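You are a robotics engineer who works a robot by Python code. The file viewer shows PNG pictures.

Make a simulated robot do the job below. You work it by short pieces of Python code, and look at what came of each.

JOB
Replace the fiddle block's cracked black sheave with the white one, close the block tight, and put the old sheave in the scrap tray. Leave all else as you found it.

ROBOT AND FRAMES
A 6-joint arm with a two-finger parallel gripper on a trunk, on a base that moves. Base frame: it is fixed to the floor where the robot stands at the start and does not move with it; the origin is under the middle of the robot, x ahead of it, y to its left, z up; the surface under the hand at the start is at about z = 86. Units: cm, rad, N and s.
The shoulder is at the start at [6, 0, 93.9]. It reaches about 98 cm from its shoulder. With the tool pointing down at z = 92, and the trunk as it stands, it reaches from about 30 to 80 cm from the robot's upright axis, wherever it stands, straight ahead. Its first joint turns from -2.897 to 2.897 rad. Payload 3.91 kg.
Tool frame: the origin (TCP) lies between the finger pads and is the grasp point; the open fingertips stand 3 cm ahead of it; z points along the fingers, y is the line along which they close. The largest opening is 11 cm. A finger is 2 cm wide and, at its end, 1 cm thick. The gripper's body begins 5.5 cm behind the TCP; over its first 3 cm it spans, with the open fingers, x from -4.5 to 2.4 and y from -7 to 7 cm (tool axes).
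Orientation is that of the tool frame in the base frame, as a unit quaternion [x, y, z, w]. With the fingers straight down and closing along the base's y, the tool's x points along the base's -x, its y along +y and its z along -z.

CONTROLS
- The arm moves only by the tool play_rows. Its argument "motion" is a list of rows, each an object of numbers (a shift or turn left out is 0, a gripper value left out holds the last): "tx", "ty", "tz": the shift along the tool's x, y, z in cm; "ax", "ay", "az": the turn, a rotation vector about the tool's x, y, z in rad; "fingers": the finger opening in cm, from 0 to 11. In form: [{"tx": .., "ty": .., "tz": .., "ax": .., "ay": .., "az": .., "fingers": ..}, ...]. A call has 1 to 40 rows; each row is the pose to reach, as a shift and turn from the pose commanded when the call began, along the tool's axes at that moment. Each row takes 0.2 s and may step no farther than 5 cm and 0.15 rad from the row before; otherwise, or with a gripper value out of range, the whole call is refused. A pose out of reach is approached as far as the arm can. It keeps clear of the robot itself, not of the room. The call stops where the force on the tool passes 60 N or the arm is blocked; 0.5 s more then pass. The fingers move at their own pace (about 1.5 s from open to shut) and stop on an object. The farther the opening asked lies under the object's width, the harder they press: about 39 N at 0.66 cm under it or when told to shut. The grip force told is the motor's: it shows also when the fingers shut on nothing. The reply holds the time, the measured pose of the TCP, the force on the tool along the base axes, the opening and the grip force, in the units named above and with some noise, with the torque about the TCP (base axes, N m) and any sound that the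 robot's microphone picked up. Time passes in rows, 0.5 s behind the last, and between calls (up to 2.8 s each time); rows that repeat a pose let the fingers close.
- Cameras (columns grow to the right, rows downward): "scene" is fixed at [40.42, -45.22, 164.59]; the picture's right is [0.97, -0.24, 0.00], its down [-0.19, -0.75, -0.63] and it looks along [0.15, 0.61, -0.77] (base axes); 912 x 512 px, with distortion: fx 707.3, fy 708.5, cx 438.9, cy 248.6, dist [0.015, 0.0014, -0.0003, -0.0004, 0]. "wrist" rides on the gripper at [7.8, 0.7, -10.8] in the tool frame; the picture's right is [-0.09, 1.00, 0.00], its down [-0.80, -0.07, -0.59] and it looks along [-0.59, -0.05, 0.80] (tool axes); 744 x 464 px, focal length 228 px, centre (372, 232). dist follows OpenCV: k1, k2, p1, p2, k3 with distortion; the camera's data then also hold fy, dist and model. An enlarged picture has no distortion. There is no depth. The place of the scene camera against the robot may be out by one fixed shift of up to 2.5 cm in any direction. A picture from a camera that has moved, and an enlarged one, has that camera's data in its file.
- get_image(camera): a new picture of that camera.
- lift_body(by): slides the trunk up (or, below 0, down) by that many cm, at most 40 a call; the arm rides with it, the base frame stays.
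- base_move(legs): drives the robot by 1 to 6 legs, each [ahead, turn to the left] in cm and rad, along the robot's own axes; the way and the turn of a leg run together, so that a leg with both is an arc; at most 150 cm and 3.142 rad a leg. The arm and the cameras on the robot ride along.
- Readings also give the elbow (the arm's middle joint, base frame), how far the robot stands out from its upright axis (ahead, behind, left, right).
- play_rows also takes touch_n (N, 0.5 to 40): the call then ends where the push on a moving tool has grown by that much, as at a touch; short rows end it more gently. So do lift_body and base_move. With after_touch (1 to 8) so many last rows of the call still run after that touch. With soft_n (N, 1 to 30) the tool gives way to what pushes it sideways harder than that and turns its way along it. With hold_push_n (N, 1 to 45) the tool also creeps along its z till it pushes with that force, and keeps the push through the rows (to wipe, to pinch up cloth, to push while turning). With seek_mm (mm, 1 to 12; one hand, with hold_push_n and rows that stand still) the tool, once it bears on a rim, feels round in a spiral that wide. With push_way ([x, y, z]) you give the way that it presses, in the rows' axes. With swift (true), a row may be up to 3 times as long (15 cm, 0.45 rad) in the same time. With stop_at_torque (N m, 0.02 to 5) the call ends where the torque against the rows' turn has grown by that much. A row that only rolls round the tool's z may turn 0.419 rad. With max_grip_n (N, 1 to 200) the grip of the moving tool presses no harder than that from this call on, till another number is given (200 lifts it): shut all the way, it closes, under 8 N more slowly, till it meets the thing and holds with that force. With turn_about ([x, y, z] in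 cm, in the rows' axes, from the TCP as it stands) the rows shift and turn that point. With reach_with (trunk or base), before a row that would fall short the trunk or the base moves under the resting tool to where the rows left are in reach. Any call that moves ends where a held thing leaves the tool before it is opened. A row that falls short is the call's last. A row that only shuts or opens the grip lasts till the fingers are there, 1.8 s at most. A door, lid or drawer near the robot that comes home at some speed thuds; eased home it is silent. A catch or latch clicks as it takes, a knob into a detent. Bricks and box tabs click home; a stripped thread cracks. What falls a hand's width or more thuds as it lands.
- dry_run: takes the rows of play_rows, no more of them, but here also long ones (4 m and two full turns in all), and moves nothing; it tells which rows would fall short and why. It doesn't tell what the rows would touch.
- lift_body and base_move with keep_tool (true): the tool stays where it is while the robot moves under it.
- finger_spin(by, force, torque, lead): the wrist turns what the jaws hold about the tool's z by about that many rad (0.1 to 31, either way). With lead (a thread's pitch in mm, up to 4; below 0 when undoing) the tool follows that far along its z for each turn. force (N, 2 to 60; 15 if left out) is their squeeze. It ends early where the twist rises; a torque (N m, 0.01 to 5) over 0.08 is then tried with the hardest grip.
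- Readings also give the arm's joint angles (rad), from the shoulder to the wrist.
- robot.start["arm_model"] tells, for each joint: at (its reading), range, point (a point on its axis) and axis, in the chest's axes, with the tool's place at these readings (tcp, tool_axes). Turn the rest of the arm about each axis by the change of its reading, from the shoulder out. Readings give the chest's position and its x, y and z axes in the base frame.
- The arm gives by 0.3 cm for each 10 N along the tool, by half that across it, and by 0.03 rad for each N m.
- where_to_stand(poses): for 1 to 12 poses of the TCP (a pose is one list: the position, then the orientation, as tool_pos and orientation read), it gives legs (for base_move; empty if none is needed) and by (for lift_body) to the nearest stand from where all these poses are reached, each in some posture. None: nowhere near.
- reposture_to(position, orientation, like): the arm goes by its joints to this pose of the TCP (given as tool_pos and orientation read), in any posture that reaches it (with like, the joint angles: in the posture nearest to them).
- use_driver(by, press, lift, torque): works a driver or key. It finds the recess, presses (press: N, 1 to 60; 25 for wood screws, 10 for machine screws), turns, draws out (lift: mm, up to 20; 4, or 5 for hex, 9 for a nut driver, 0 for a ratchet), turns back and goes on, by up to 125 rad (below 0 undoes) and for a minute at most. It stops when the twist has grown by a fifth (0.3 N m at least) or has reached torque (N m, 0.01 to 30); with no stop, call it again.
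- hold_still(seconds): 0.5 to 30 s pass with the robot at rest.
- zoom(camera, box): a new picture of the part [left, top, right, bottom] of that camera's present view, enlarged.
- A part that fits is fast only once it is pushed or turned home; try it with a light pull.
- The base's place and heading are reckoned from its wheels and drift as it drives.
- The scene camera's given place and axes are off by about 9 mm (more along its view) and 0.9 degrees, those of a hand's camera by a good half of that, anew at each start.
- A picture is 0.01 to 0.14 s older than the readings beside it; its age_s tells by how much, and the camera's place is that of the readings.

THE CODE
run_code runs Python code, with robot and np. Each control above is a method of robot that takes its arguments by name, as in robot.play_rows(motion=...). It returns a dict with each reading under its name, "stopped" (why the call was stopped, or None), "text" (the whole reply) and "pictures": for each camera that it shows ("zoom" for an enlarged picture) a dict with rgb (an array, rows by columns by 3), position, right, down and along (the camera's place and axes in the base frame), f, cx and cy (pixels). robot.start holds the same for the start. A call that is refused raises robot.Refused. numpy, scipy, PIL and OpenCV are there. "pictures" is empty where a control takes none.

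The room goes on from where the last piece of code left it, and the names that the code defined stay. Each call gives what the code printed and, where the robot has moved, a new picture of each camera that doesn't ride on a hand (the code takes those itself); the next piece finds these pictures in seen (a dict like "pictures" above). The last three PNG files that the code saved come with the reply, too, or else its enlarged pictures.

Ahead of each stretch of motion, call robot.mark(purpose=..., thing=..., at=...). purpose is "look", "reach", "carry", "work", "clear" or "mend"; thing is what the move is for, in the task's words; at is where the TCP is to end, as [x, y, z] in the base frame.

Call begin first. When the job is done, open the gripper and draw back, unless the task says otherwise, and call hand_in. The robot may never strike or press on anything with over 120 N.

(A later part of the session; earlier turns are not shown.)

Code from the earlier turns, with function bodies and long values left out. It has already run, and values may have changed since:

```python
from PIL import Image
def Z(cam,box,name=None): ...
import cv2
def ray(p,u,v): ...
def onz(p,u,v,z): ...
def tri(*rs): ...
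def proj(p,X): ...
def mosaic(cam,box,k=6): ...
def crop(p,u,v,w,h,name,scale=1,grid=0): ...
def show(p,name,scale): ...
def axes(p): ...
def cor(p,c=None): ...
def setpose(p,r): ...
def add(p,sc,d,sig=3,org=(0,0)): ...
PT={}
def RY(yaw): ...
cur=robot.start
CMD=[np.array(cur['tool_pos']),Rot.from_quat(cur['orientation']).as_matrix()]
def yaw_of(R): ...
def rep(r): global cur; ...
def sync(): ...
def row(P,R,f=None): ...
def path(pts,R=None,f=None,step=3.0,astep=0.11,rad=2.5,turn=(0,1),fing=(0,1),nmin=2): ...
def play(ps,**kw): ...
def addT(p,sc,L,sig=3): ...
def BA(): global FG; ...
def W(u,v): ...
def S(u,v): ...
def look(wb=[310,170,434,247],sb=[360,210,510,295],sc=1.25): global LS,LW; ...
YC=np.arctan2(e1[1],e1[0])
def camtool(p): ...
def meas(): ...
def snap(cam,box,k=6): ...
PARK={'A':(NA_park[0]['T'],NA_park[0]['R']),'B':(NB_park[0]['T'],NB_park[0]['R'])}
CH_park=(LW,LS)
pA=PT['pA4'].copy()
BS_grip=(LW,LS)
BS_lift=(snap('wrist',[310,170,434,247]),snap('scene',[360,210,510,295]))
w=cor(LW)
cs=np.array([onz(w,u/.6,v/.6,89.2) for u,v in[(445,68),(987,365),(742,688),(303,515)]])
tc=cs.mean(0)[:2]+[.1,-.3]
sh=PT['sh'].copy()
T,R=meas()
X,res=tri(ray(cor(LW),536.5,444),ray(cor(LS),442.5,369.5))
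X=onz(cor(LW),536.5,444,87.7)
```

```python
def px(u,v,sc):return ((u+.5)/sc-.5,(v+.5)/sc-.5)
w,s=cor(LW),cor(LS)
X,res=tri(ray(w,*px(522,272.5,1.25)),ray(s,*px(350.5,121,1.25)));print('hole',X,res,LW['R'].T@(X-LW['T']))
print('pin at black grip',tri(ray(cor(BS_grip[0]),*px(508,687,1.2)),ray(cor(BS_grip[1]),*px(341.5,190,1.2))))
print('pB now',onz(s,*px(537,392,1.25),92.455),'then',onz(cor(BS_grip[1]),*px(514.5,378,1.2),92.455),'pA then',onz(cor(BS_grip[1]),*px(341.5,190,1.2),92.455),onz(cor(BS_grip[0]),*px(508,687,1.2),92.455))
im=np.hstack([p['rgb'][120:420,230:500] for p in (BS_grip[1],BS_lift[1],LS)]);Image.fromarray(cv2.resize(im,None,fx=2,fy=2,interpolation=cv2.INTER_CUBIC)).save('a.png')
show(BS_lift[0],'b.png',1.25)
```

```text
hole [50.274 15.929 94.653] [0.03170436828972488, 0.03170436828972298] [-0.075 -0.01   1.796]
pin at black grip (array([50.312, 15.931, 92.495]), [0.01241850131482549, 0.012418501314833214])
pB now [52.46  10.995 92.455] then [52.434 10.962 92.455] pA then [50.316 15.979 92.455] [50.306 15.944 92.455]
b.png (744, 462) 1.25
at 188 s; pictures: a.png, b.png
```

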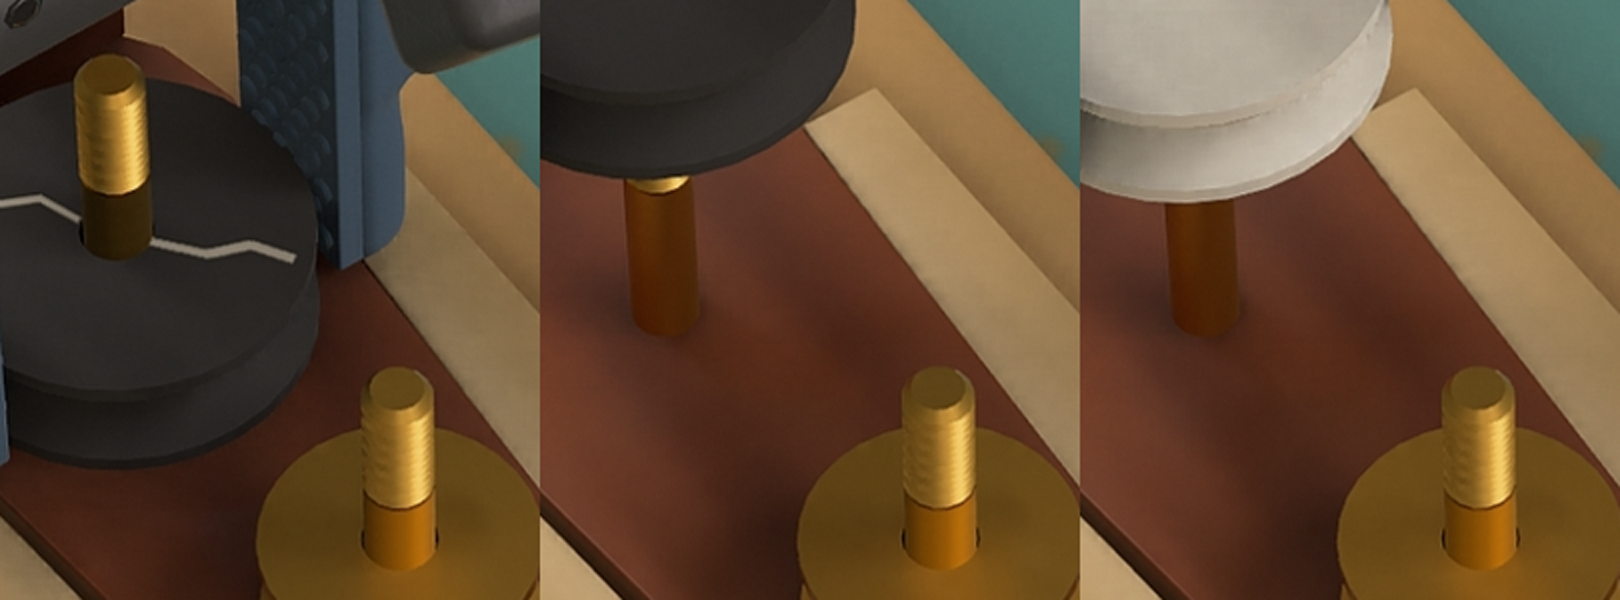

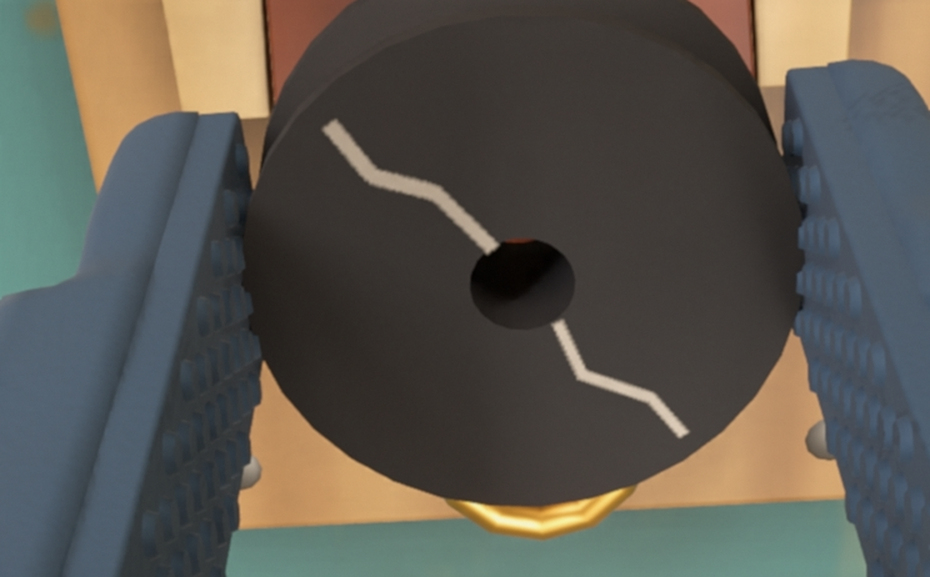

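```python
sync();T,R=meas();P=T+[.05,.02,0]
zs=[96.2,95.95,95.7,95.45,95.1,94.6,94.1,93.6,93.1,92.6,92.2,91.9,91.65,91.45,91.3,91.15,91.05]
play([([P[0],P[1],z],R,None) for z in zs],touch_n=5)
look(wb=[310,140,434,270],sc=1.2);
```

```text
t 190.6 pos [50.355 15.724 94.226] yaw 1.966 zaxis [-0. -0. -1.] F [0.6, -1.0, 1.5] M [-0.02, -0.02, -0.02] w 4.43 g 39.0 stop stopped in row 9: the force on the tool changed by as much as was asked; the commanded pose now lies on the row's line, as far along as the tool got
    ['joint angles: [-0.34, 0.262, 0.0, 1.881, 0.0, 0.998, -1.627]', "joints allow a turn about the tool's z of: [4.538, -1.396]", "stopped in row 9: the force on the tool changed by as much as was asked; the commanded pose now lies on the row's line, as far along as the tool got"]
a.png (744, 780) 1.2
b.png (900, 510) 1.2
at 191 s; pictures: scene, a.png, b.png
```

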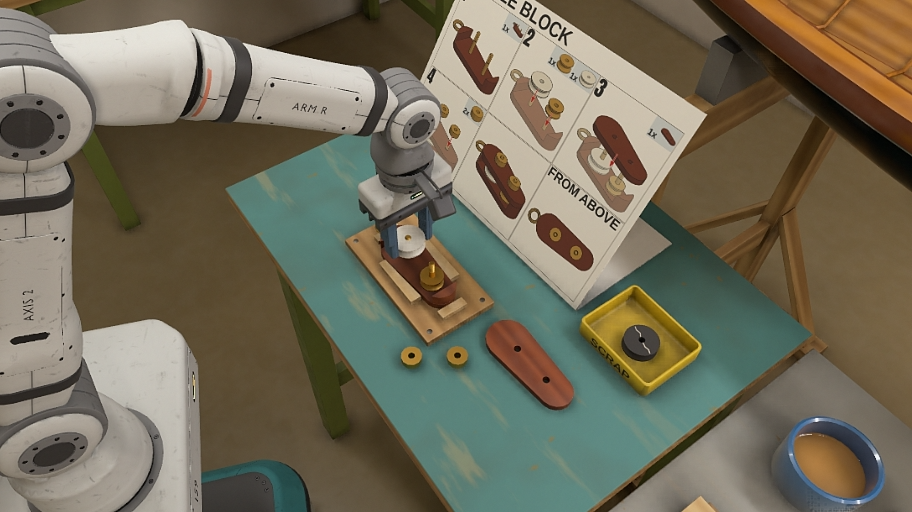

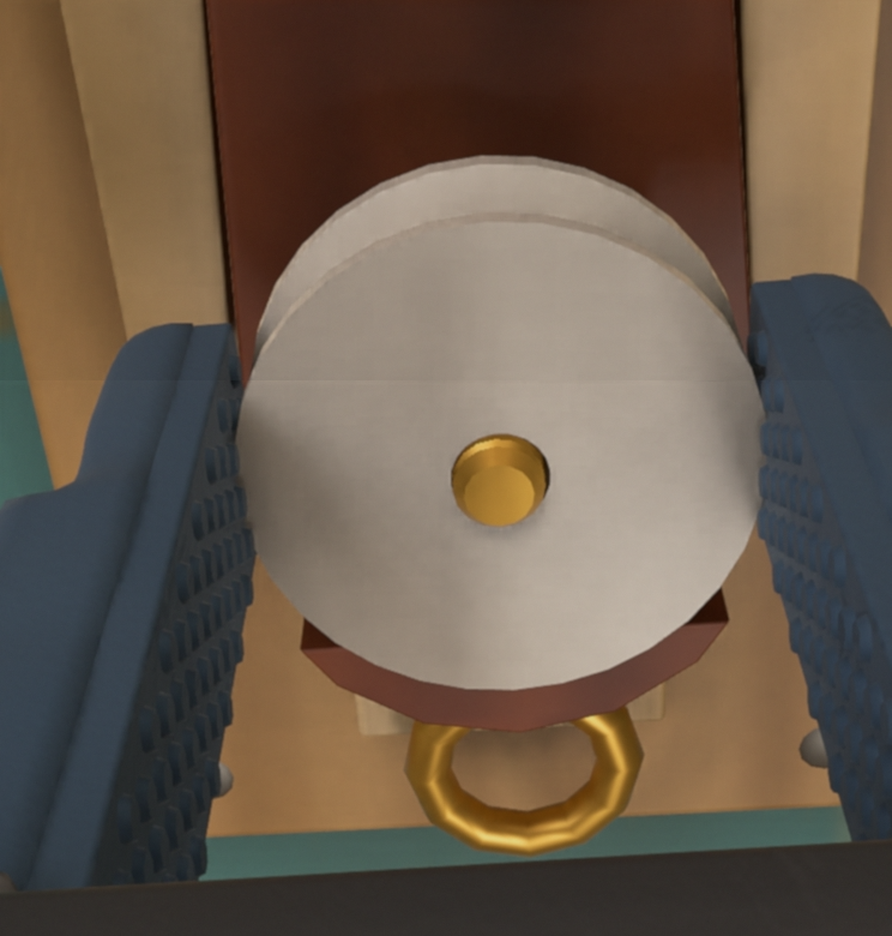

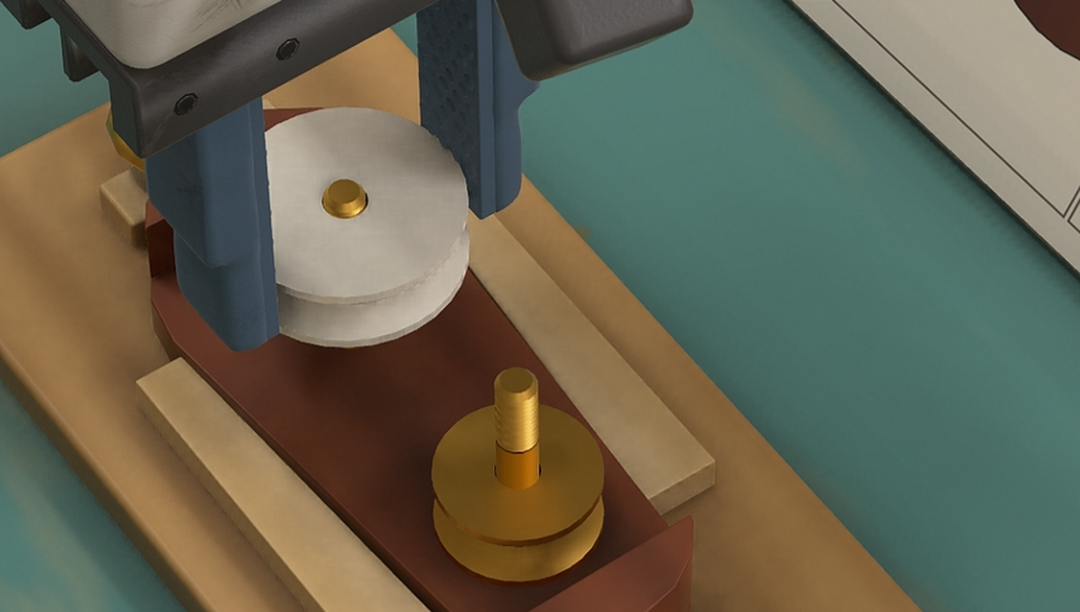

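```python
sync();T,R=meas();P=T+R@[-.07,-.03,0]
zs=[94.15,94.0,93.8,93.5,93.1,92.6,92.2,91.9,91.65,91.45,91.3,91.15,91.05]
play([([P[0],P[1],z],R,None) for z in zs],touch_n=8)
look(wb=[310,140,434,270],sc=1.2);
```

```text
t 193.7 pos [50.415 15.806 91.494] yaw 1.965 zaxis [-0.001  0.    -1.   ] F [0.1, -0.2, 0.7] M [0.0, 0.0, -0.03] w 4.43 g 39.1 stop stopped in row 13: the force on the tool changed by as much as was asked; the commanded pose now lies on the row's line, as far along as the tool got
    ['joint angles: [-0.342, 0.295, 0.0, 1.915, 0.0, 0.934, -1.623]', "joints allow a turn about the tool's z of: [4.538, -1.396]", "stopped in row 13: the force on the tool changed by as much as was asked; the commanded pose now lies on the row's line, as far along as the tool got"]
a.png (744, 780) 1.2
b.png (900, 510) 1.2
at 194 s; pictures: scene, a.png, b.png
```

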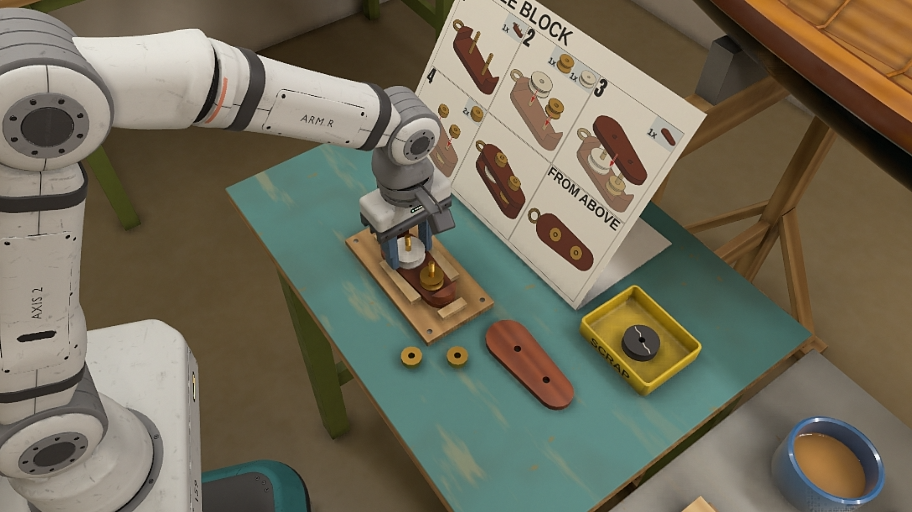

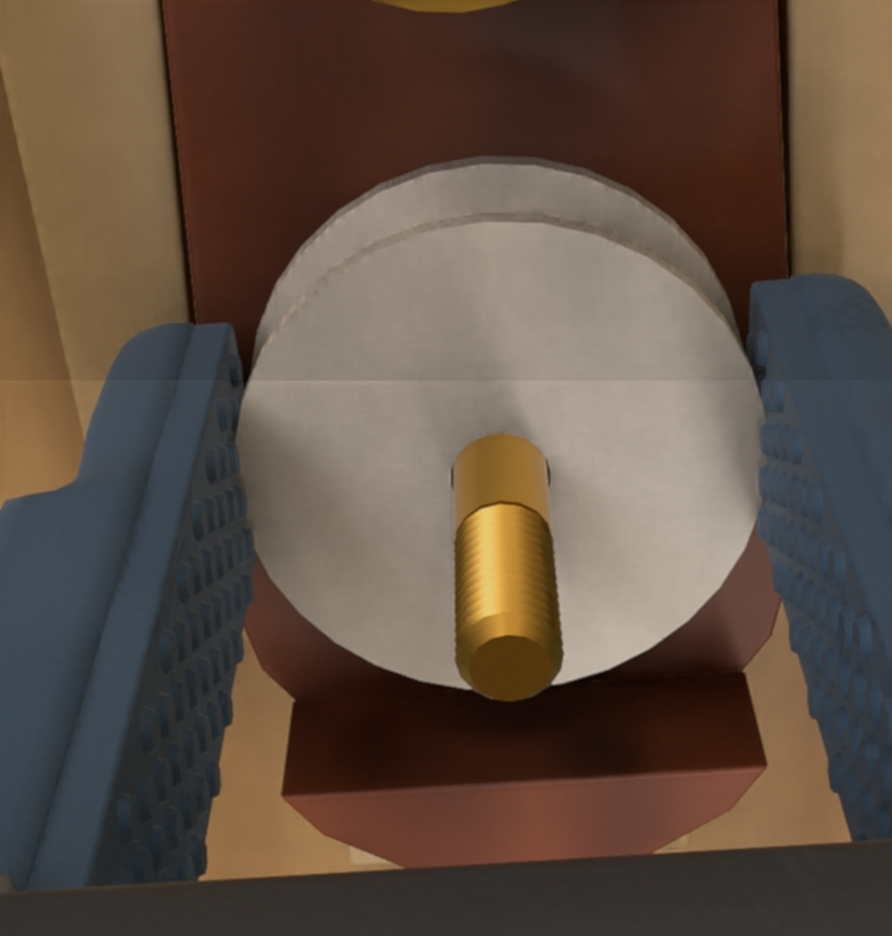

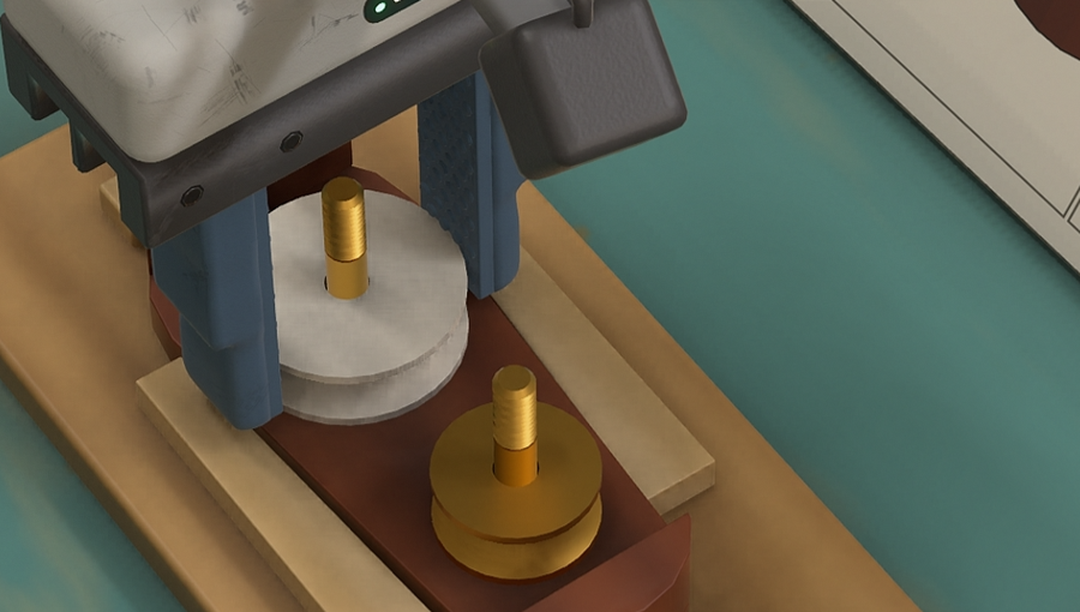

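```python
WS_seat=(LW,LS)
w=cor(CH_park[0]);hB=onz(w,695.5,413,86.8);hA=onz(w,734,883,86.8);print(hA,hB,np.linalg.norm(hA-hB))
yc=np.arctan2(*(hA-hB)[1::-1]);G=(hA+hB)/2;print(yc,G,PARK['C'][0])
sync();T,R=meas()
robot.mark(purpose='clear',thing='white sheave',at=list(T+[0,0,5]))
play([(T,R,6.8)])
PIN5=(snap('wrist',[310,60,434,270]),snap('scene',[360,210,510,295]))
robot.mark(purpose='reach',thing='top cheek of the fiddle block',at=[G[0],G[1],89.15])
play(path([[T[0],T[1],98.2],[G[0],G[1],97],[G[0],G[1],90.8]],RY(yc),6.8,step=3.2))
look(wb=[260,90,500,270],sb=[460,310,610,415],sc=.9);show(PIN5[0],'c.png',1)
```

```text
[60.936 -0.987 86.8  ] [63.061 -6.07  86.8  ] 5.509673301187625
1.9667494503397562 [61.998 -3.528 86.8  ] [62.01  -3.563 88.96 ]
t 194.5 pos [50.425 15.816 91.464] yaw 1.965 zaxis [-0.001  0.    -1.   ] F [0.0, 0.6, -0.2] M [0.02, 0.03, -0.01] w 6.82 g 0.0 stop None
    ['mean force: [-0.12, 0.14, 0.11]', 'joint angles: [-0.342, 0.295, 0.0, 1.915, 0.0, 0.934, -1.623]', "joints allow a turn about the tool's z of: [4.538, -1.396]"]
t 198.2 pos [62.095 -3.355 90.886] yaw 1.965 zaxis [-0.    -0.001 -1.   ] F [0.3, 0.5, -0.2] M [0.0, -0.03, 0.01] w 6.82 g 0.0 stop None
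    ['joint angles: [0.059, 0.503, 0.0, 1.609, 0.0, 1.031, -2.026]', "joints allow a turn about the tool's z of: [4.887, -0.873]"]
a.png (1440, 1080) 0.9
b.png (900, 630) 0.9
c.png (744, 1260) 1
at 198 s; pictures: scene, a.png, b.png, c.png
```

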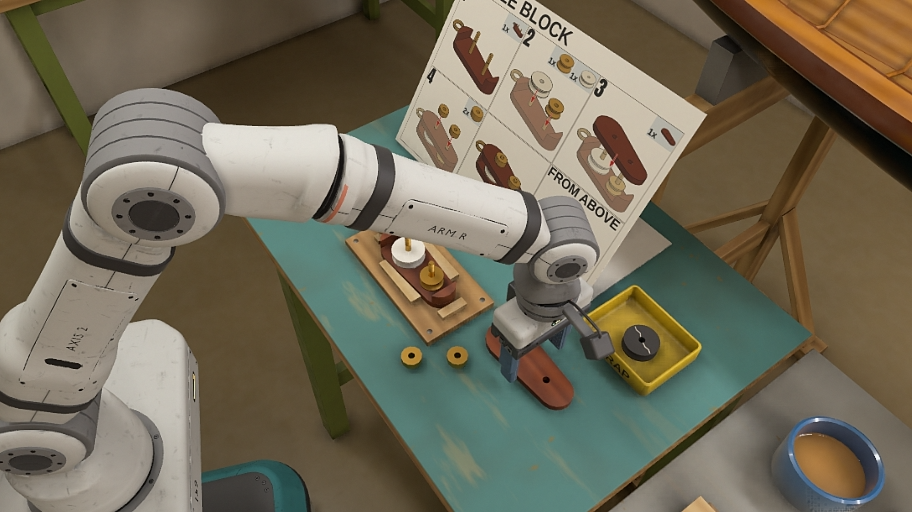

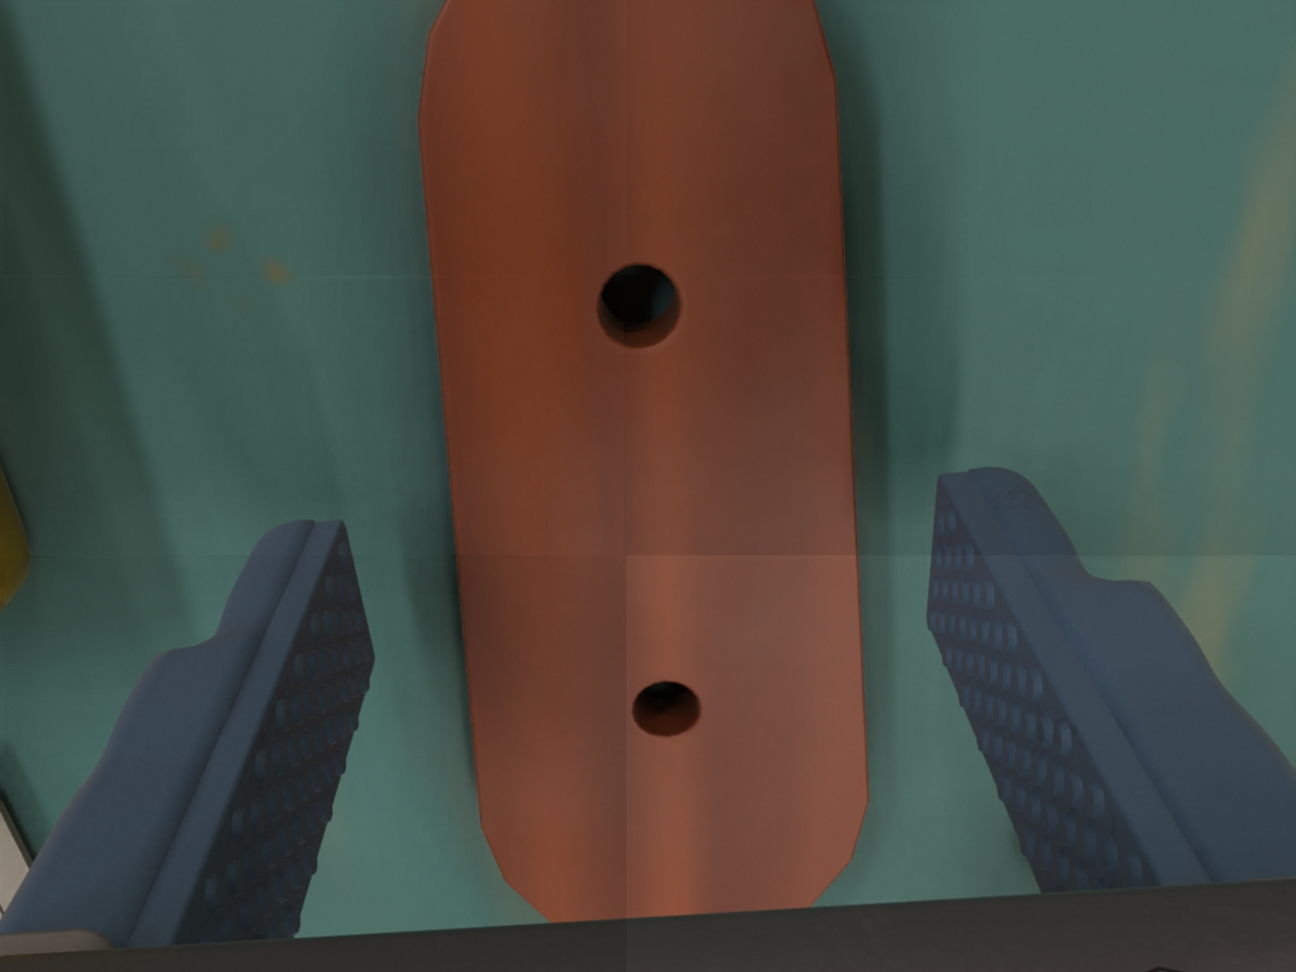

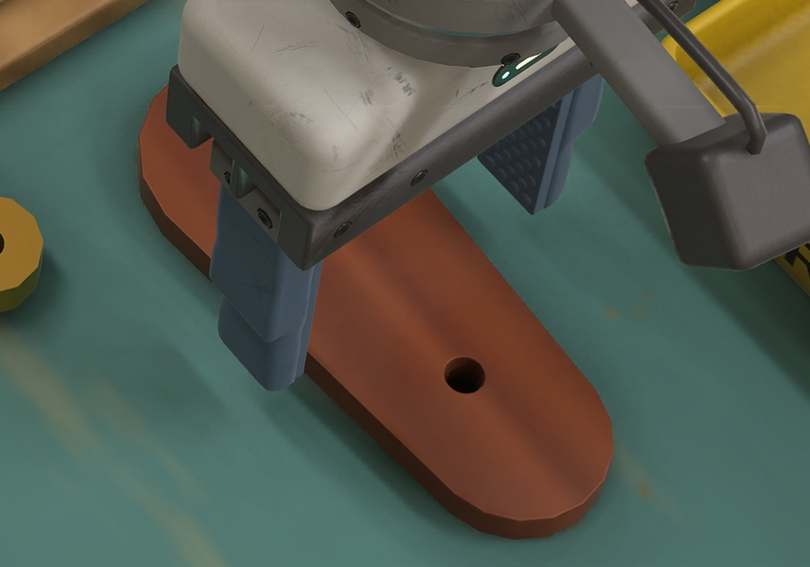

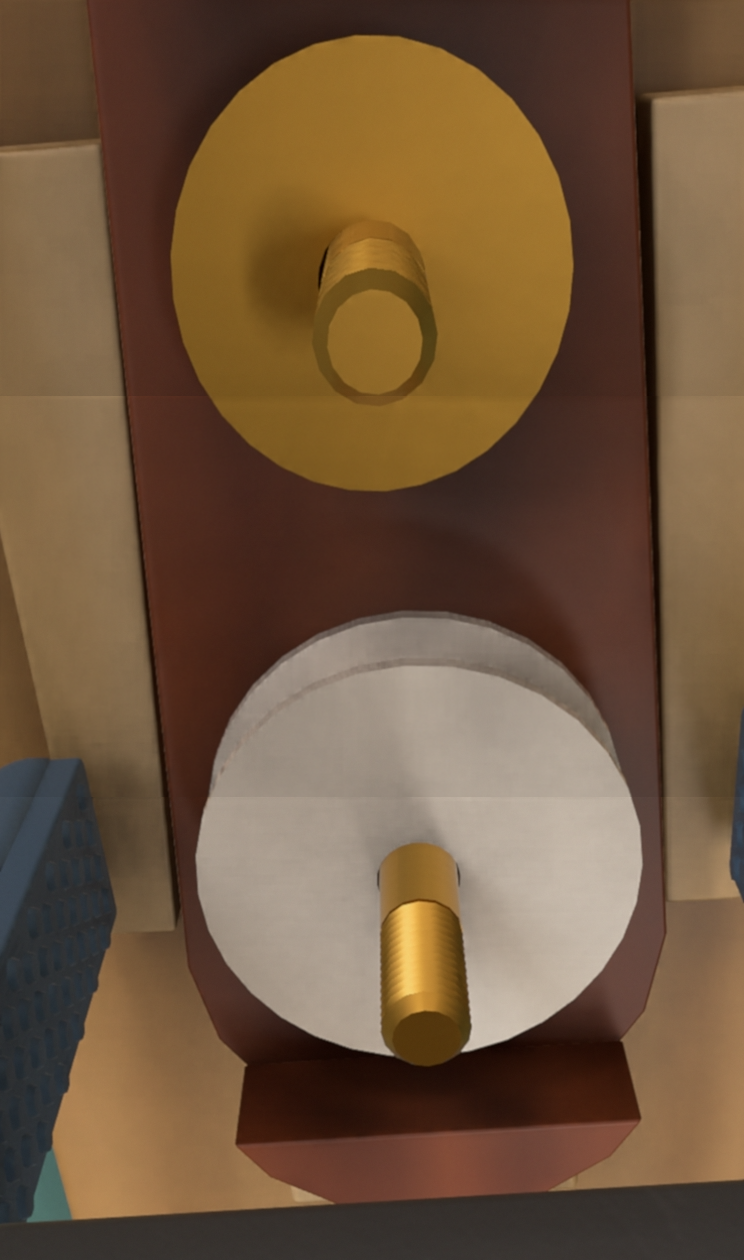

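```python
w5,s5=cor(PIN5[0]),cor(PIN5[1])
pA,ra=tri(ray(w5,426,1037),ray(s5,*px(343,190,1.2)));pB,rb=tri(ray(w5,375,341),ray(s5,*px(514,378,1.2)));print(pA,ra,pB,rb,np.linalg.norm(pA-pB))
yp=np.arctan2(*(pA-pB)[1::-1]);M=(pA+pB)/2;print(yp,M)
w=cor(LW);hB=onz(w,*px(639.5,307,.9),86.85);hA=onz(w,*px(666.5,709,.9),86.85);print(hA,hB,np.linalg.norm(hA-hB))
yc=np.arctan2(*(hA-hB)[1::-1]);G=(hA+hB)/2;print(yc,G)
sync()
play(path([[G[0],G[1],89.2]],RY(yc),6.3,step=1.0),touch_n=4)
play([(CMD[0],CMD[1],0)])
CH2=(snap('wrist',[310,130,434,270]),snap('scene',[460,330,610,415]))
if 4.9<cur['gripper_width']<5.4:
    robot.mark(purpose='carry',thing='top cheek of the fiddle block',at=[M[0],M[1],93.0])
    play(path([CMD[0]+[0,0,8.8],[M[0],M[1],98.3],[M[0],M[1],96.2]],RY(yp),step=3,rad=2))
look(wb=[310,110,434,270],sb=[360,200,510,320],sc=1.2);
```

```text
[50.357 15.969 92.399] [0.039928207269090715, 0.0399282072690846] [52.435 10.854 92.583] [0.033198404764723355, 0.03319840476470465] 5.523952678338965
1.9567524982843212 [51.396 13.411 92.491]
[60.884 -0.908 86.85 ] [63.017 -6.019 86.85 ] 5.538875319124328
1.9662223806772903 [61.951 -3.464 86.85 ]
t 199.3 pos [61.822 -3.477 89.207] yaw 1.966 zaxis [-0.002  0.    -1.   ] F [-0.4, -0.5, 0.0] M [0.0, 0.01, 0.0] w 6.33 g 0.1 stop None
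    ['joint angles: [0.063, 0.515, 0.0, 1.637, 0.0, 0.991, -2.028]', "joints allow a turn about the tool's z of: [4.887, -0.873]"]
t 200.4 pos [61.732 -3.52  89.176] yaw 1.965 zaxis [-0.002 -0.001 -1.   ] F [0.2, 0.5, 0.7] M [0.01, 0.01, 0.01] w 5.11 g 38.8 stop None
    ['mean force: [-0.22, -0.01, 0.48]', 'joint angles: [0.063, 0.515, 0.0, 1.634, 0.0, 0.993, -2.028]', "joints allow a turn about the tool's z of: [4.887, -0.873]"]
t 203.7 pos [51.279 13.265 96.198] yaw 1.956 zaxis [-0.001 -0.004 -1.   ] F [0.0, 0.0, -0.1] M [-0.02, -0.01, 0.02] w 5.11 g 38.5 stop None
    ['joint angles: [-0.288, 0.241, 0.0, 1.85, -0.003, 1.052, -1.669]', "joints allow a turn about the tool's z of: [4.538, -1.222]"]
a.png (744, 960) 1.2
b.png (900, 720) 1.2
at 204 s; pictures: scene, a.png, b.png
```

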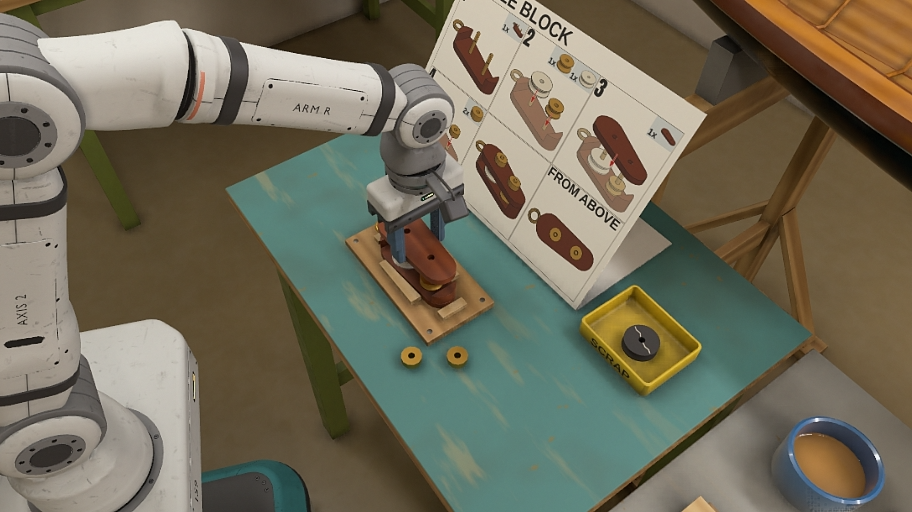

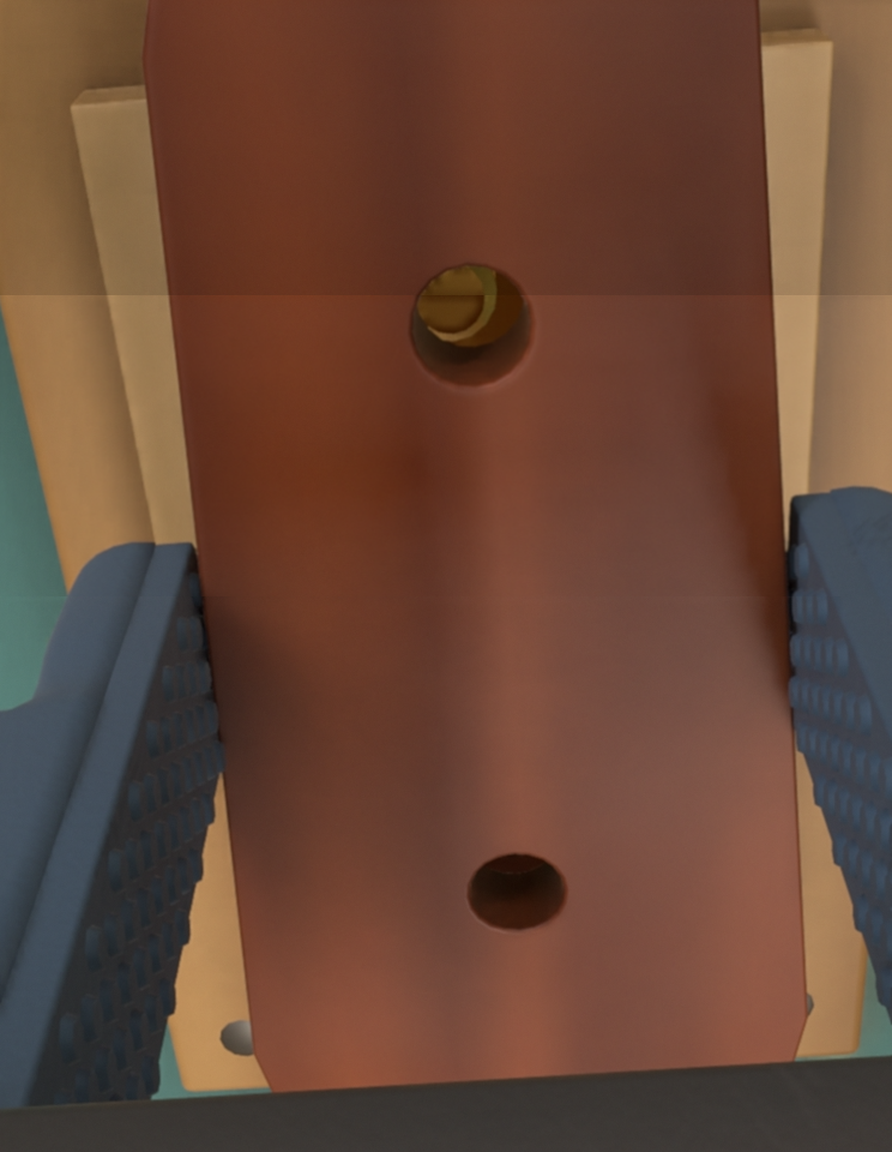

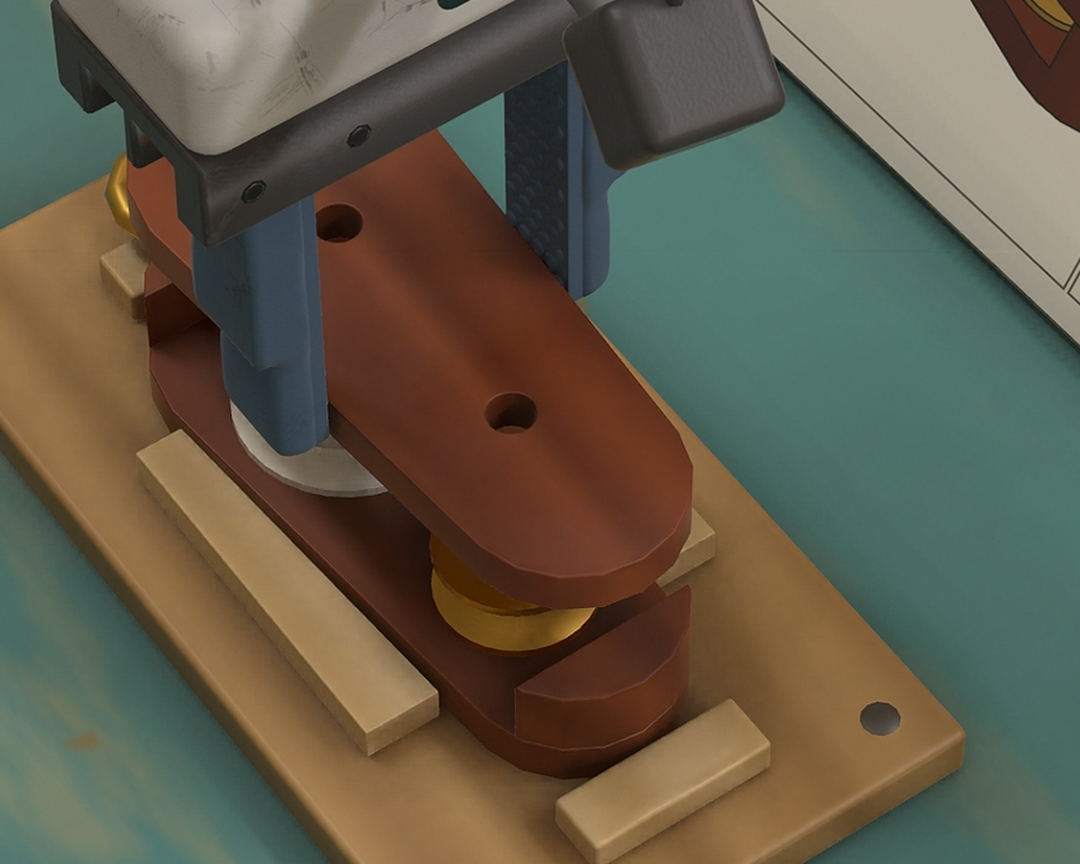

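```python
w,s=cor(LW),cor(LS)
HB,r1=tri(ray(w,*px(472,327,1.2)),ray(s,*px(511,412.5,1.2)));HA,r2=tri(ray(w,*px(517,892,1.2)),ray(s,*px(338,223,1.2)))
print(HA,r2,HB,r1,np.linalg.norm(HA-HB),np.arctan2(*(HA-HB)[1::-1]))
zt=(HA[2]+HB[2])/2
print('wrist only',onz(w,*px(517,892,1.2),zt),onz(w,*px(472,327,1.2),zt),'pinB through hole',onz(w,*px(450,299,1.2),92.47))
print('scene only',onz(s,*px(338,223,1.2),zt),onz(s,*px(511,412.5,1.2),zt))
print('pins scene',onz(s5,*px(343,190,1.2),92.47),onz(s5,*px(514,378,1.2),92.47),'wrist',onz(w5,426,1037,92.47),onz(w5,375,341,92.47))
```

```text
[50.265 15.748 93.82 ] [0.02286647465624689, 0.022866474656240632] [52.345 10.614 93.982] [0.038393529462877135, 0.03839352946288139] 5.54085000331465 1.9557314201535558
wrist only [50.297 15.665 93.901] [52.37  10.617 93.901] pinB through hole [52.468 10.872 92.47 ]
scene only [50.25  15.709 93.901] [52.327 10.702 93.901]
pins scene [50.341 15.961 92.47 ] [52.423 10.953 92.47 ] wrist [50.392 15.873 92.47 ] [52.461 10.86  92.47 ]
at 204 s; pictures: none, as the robot has not moved
```

```python
sync();T,R=meas();P=T+[.095,.24,0]
play([([P[0],P[1],z],R,None) for z in (96.0,95.8)])
T2,R2=meas();e=(P-T2)[:2];print('err',e)
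if np.linalg.norm(e)<.16:
    Q=P[:2]+.7*e
    zs=[95.65,95.45,95.2,94.9,94.5,94.1,93.7,93.4,93.2,93.0,92.85,92.7,92.6]
    play([([Q[0],Q[1],z],R,None) for z in zs],touch_n=6)
look(wb=[310,110,434,270],sb=[360,200,510,320],sc=1.2);
```

```text
t 204.5 pos [51.284 13.592 95.731] yaw 1.958 zaxis [-0.    -0.002 -1.   ] F [0.4, -0.2, -0.2] M [-0.02, 0.0, -0.03] w 5.11 g 38.9 stop None
    ['joint angles: [-0.291, 0.25, 0.0, 1.852, -0.003, 1.042, -1.663]', "joints allow a turn about the tool's z of: [4.538, -1.222]"]
err [ 0.09  -0.087]
t 207.6 pos [51.335 13.541 93.036] yaw 1.958 zaxis [-0.001 -0.001 -1.   ] F [0.7, -0.6, 1.9] M [-0.01, 0.0, 0.01] w 5.11 g 38.9 stop stopped in row 13: the force on the tool changed by as much as was asked; the commanded pose now lies on the row's line, as far along as the tool got
    ['joint angles: [-0.29, 0.281, 0.0, 1.888, -0.003, 0.974, -1.667]', "joints allow a turn about the tool's z of: [4.538, -1.222]", "stopped in row 13: the force on the tool changed by as much as was asked; the commanded pose now lies on the row's line, as far along as the tool got"]
a.png (744, 960) 1.2
b.png (900, 720) 1.2
at 208 s; pictures: scene, a.png, b.png
```

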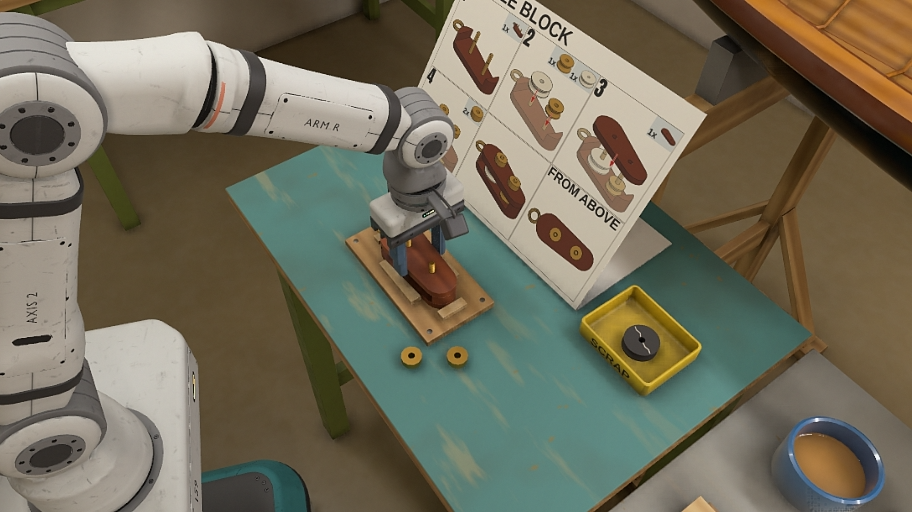

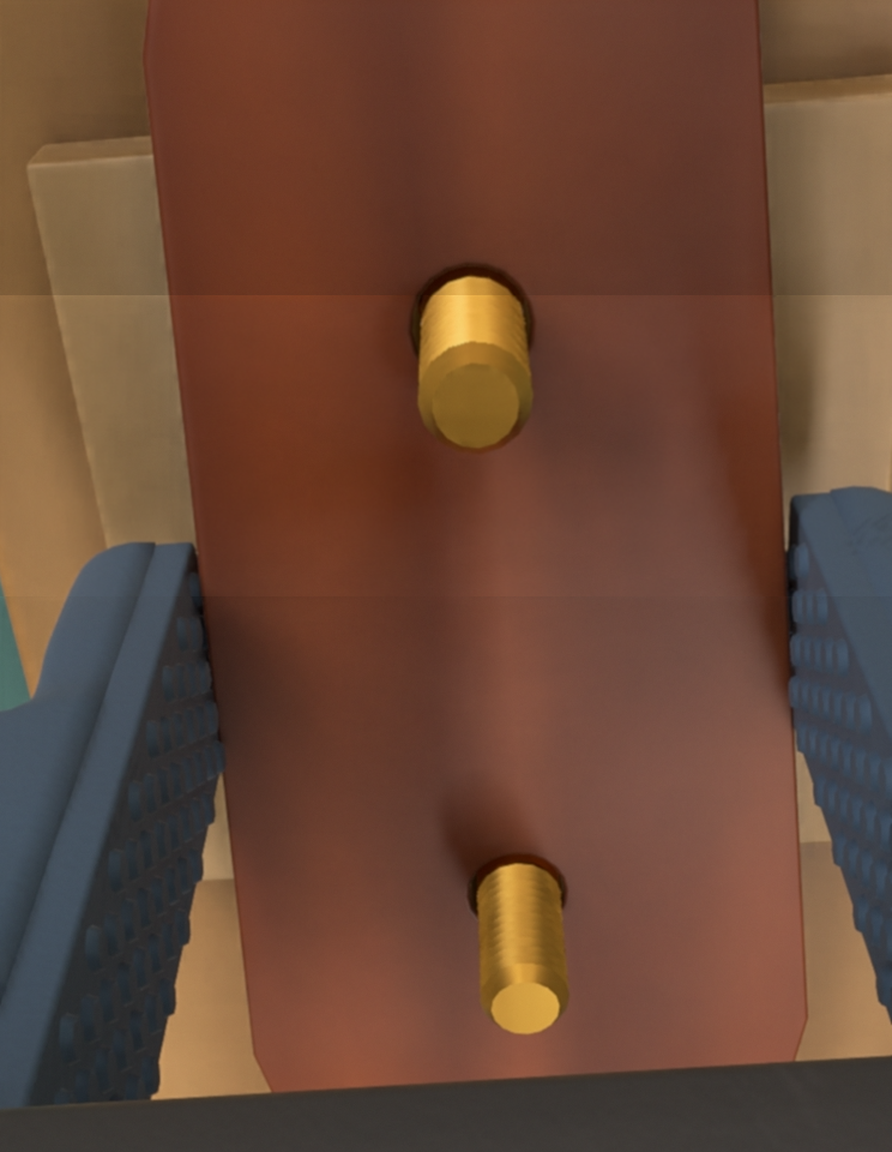

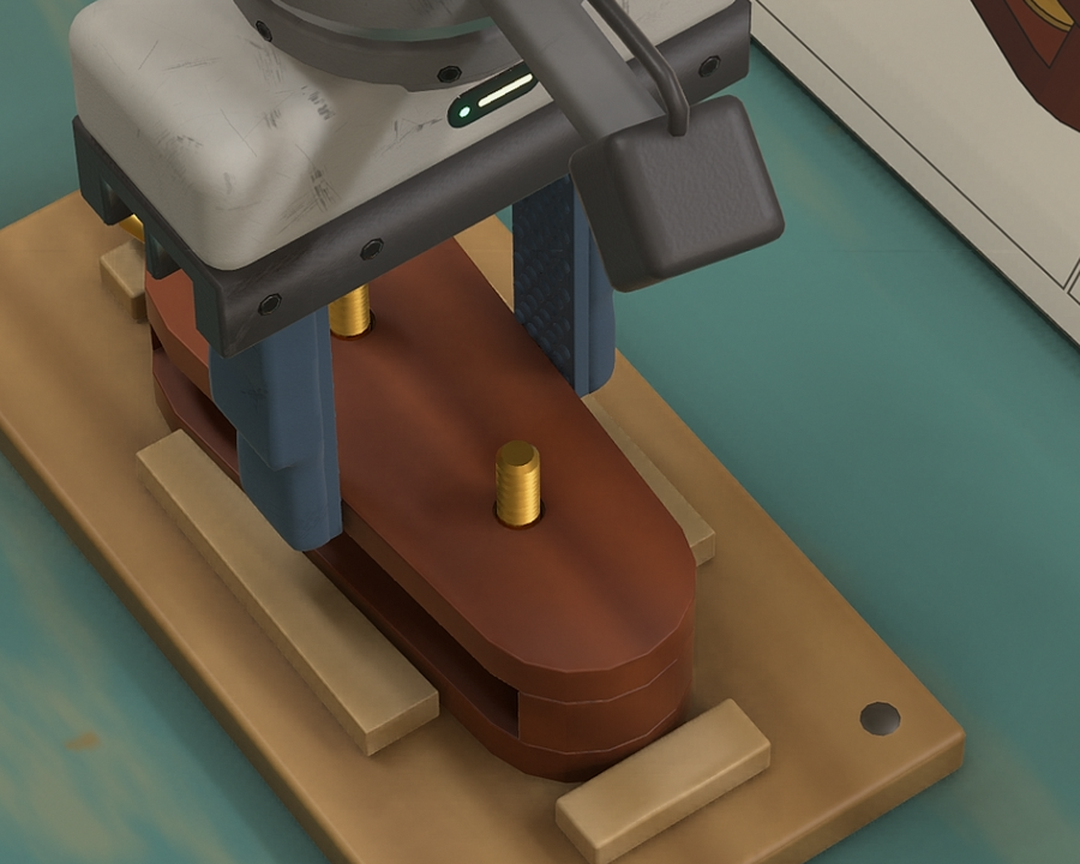

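```python
sync();T,R=meas()
robot.mark(purpose='clear',thing='top cheek of the fiddle block',at=list(T+[0,0,4]))
play([(T,R,6.4)])
PIN6=(snap('wrist',[310,110,434,270]),snap('scene',[360,200,510,320]))
nA=PARK['A'][0]
robot.mark(purpose='reach',thing='second thumb nut',at=[nA[0],nA[1],89.3])
play(path([[T[0],T[1],98],[nA[0],nA[1],97.3],[nA[0],nA[1],91.2]],RY(1.35),4.2,step=3,fing=(.3,1),turn=(.2,.9)))
look(wb=[310,140,434,247],sb=[350,200,500,380],sc=1.2);show(PIN6[0],'c.png',1.2)
```

```text
t 208.4 pos [51.341 13.549 93.005] yaw 1.958 zaxis [-0.001 -0.001 -1.   ] F [-0.3, 0.1, -0.2] M [0.04, 0.03, 0.01] w 6.4 g 0.0 stop None
    ['mean force: [0.23, 0.15, 0.38]', 'joint angles: [-0.29, 0.281, 0.0, 1.888, -0.003, 0.974, -1.665]', "joints allow a turn about the tool's z of: [4.538, -1.222]"]
t 211.2 pos [47.372  1.083 91.176] yaw 1.348 zaxis [ 0.002 -0.001 -1.   ] F [0.1, -0.1, -0.4] M [-0.01, 0.0, -0.01] w 4.19 g 0.1 stop None
    ['joint angles: [-0.024, 0.176, 0.0, 2.093, 0.0, 0.871, -1.325]', "joints allow a turn about the tool's z of: [4.189, -1.571]"]
a.png (744, 642) 1.2
b.png (900, 1080) 1.2
c.png (744, 960) 1.2
at 211 s; pictures: scene, a.png, b.png, c.png
```

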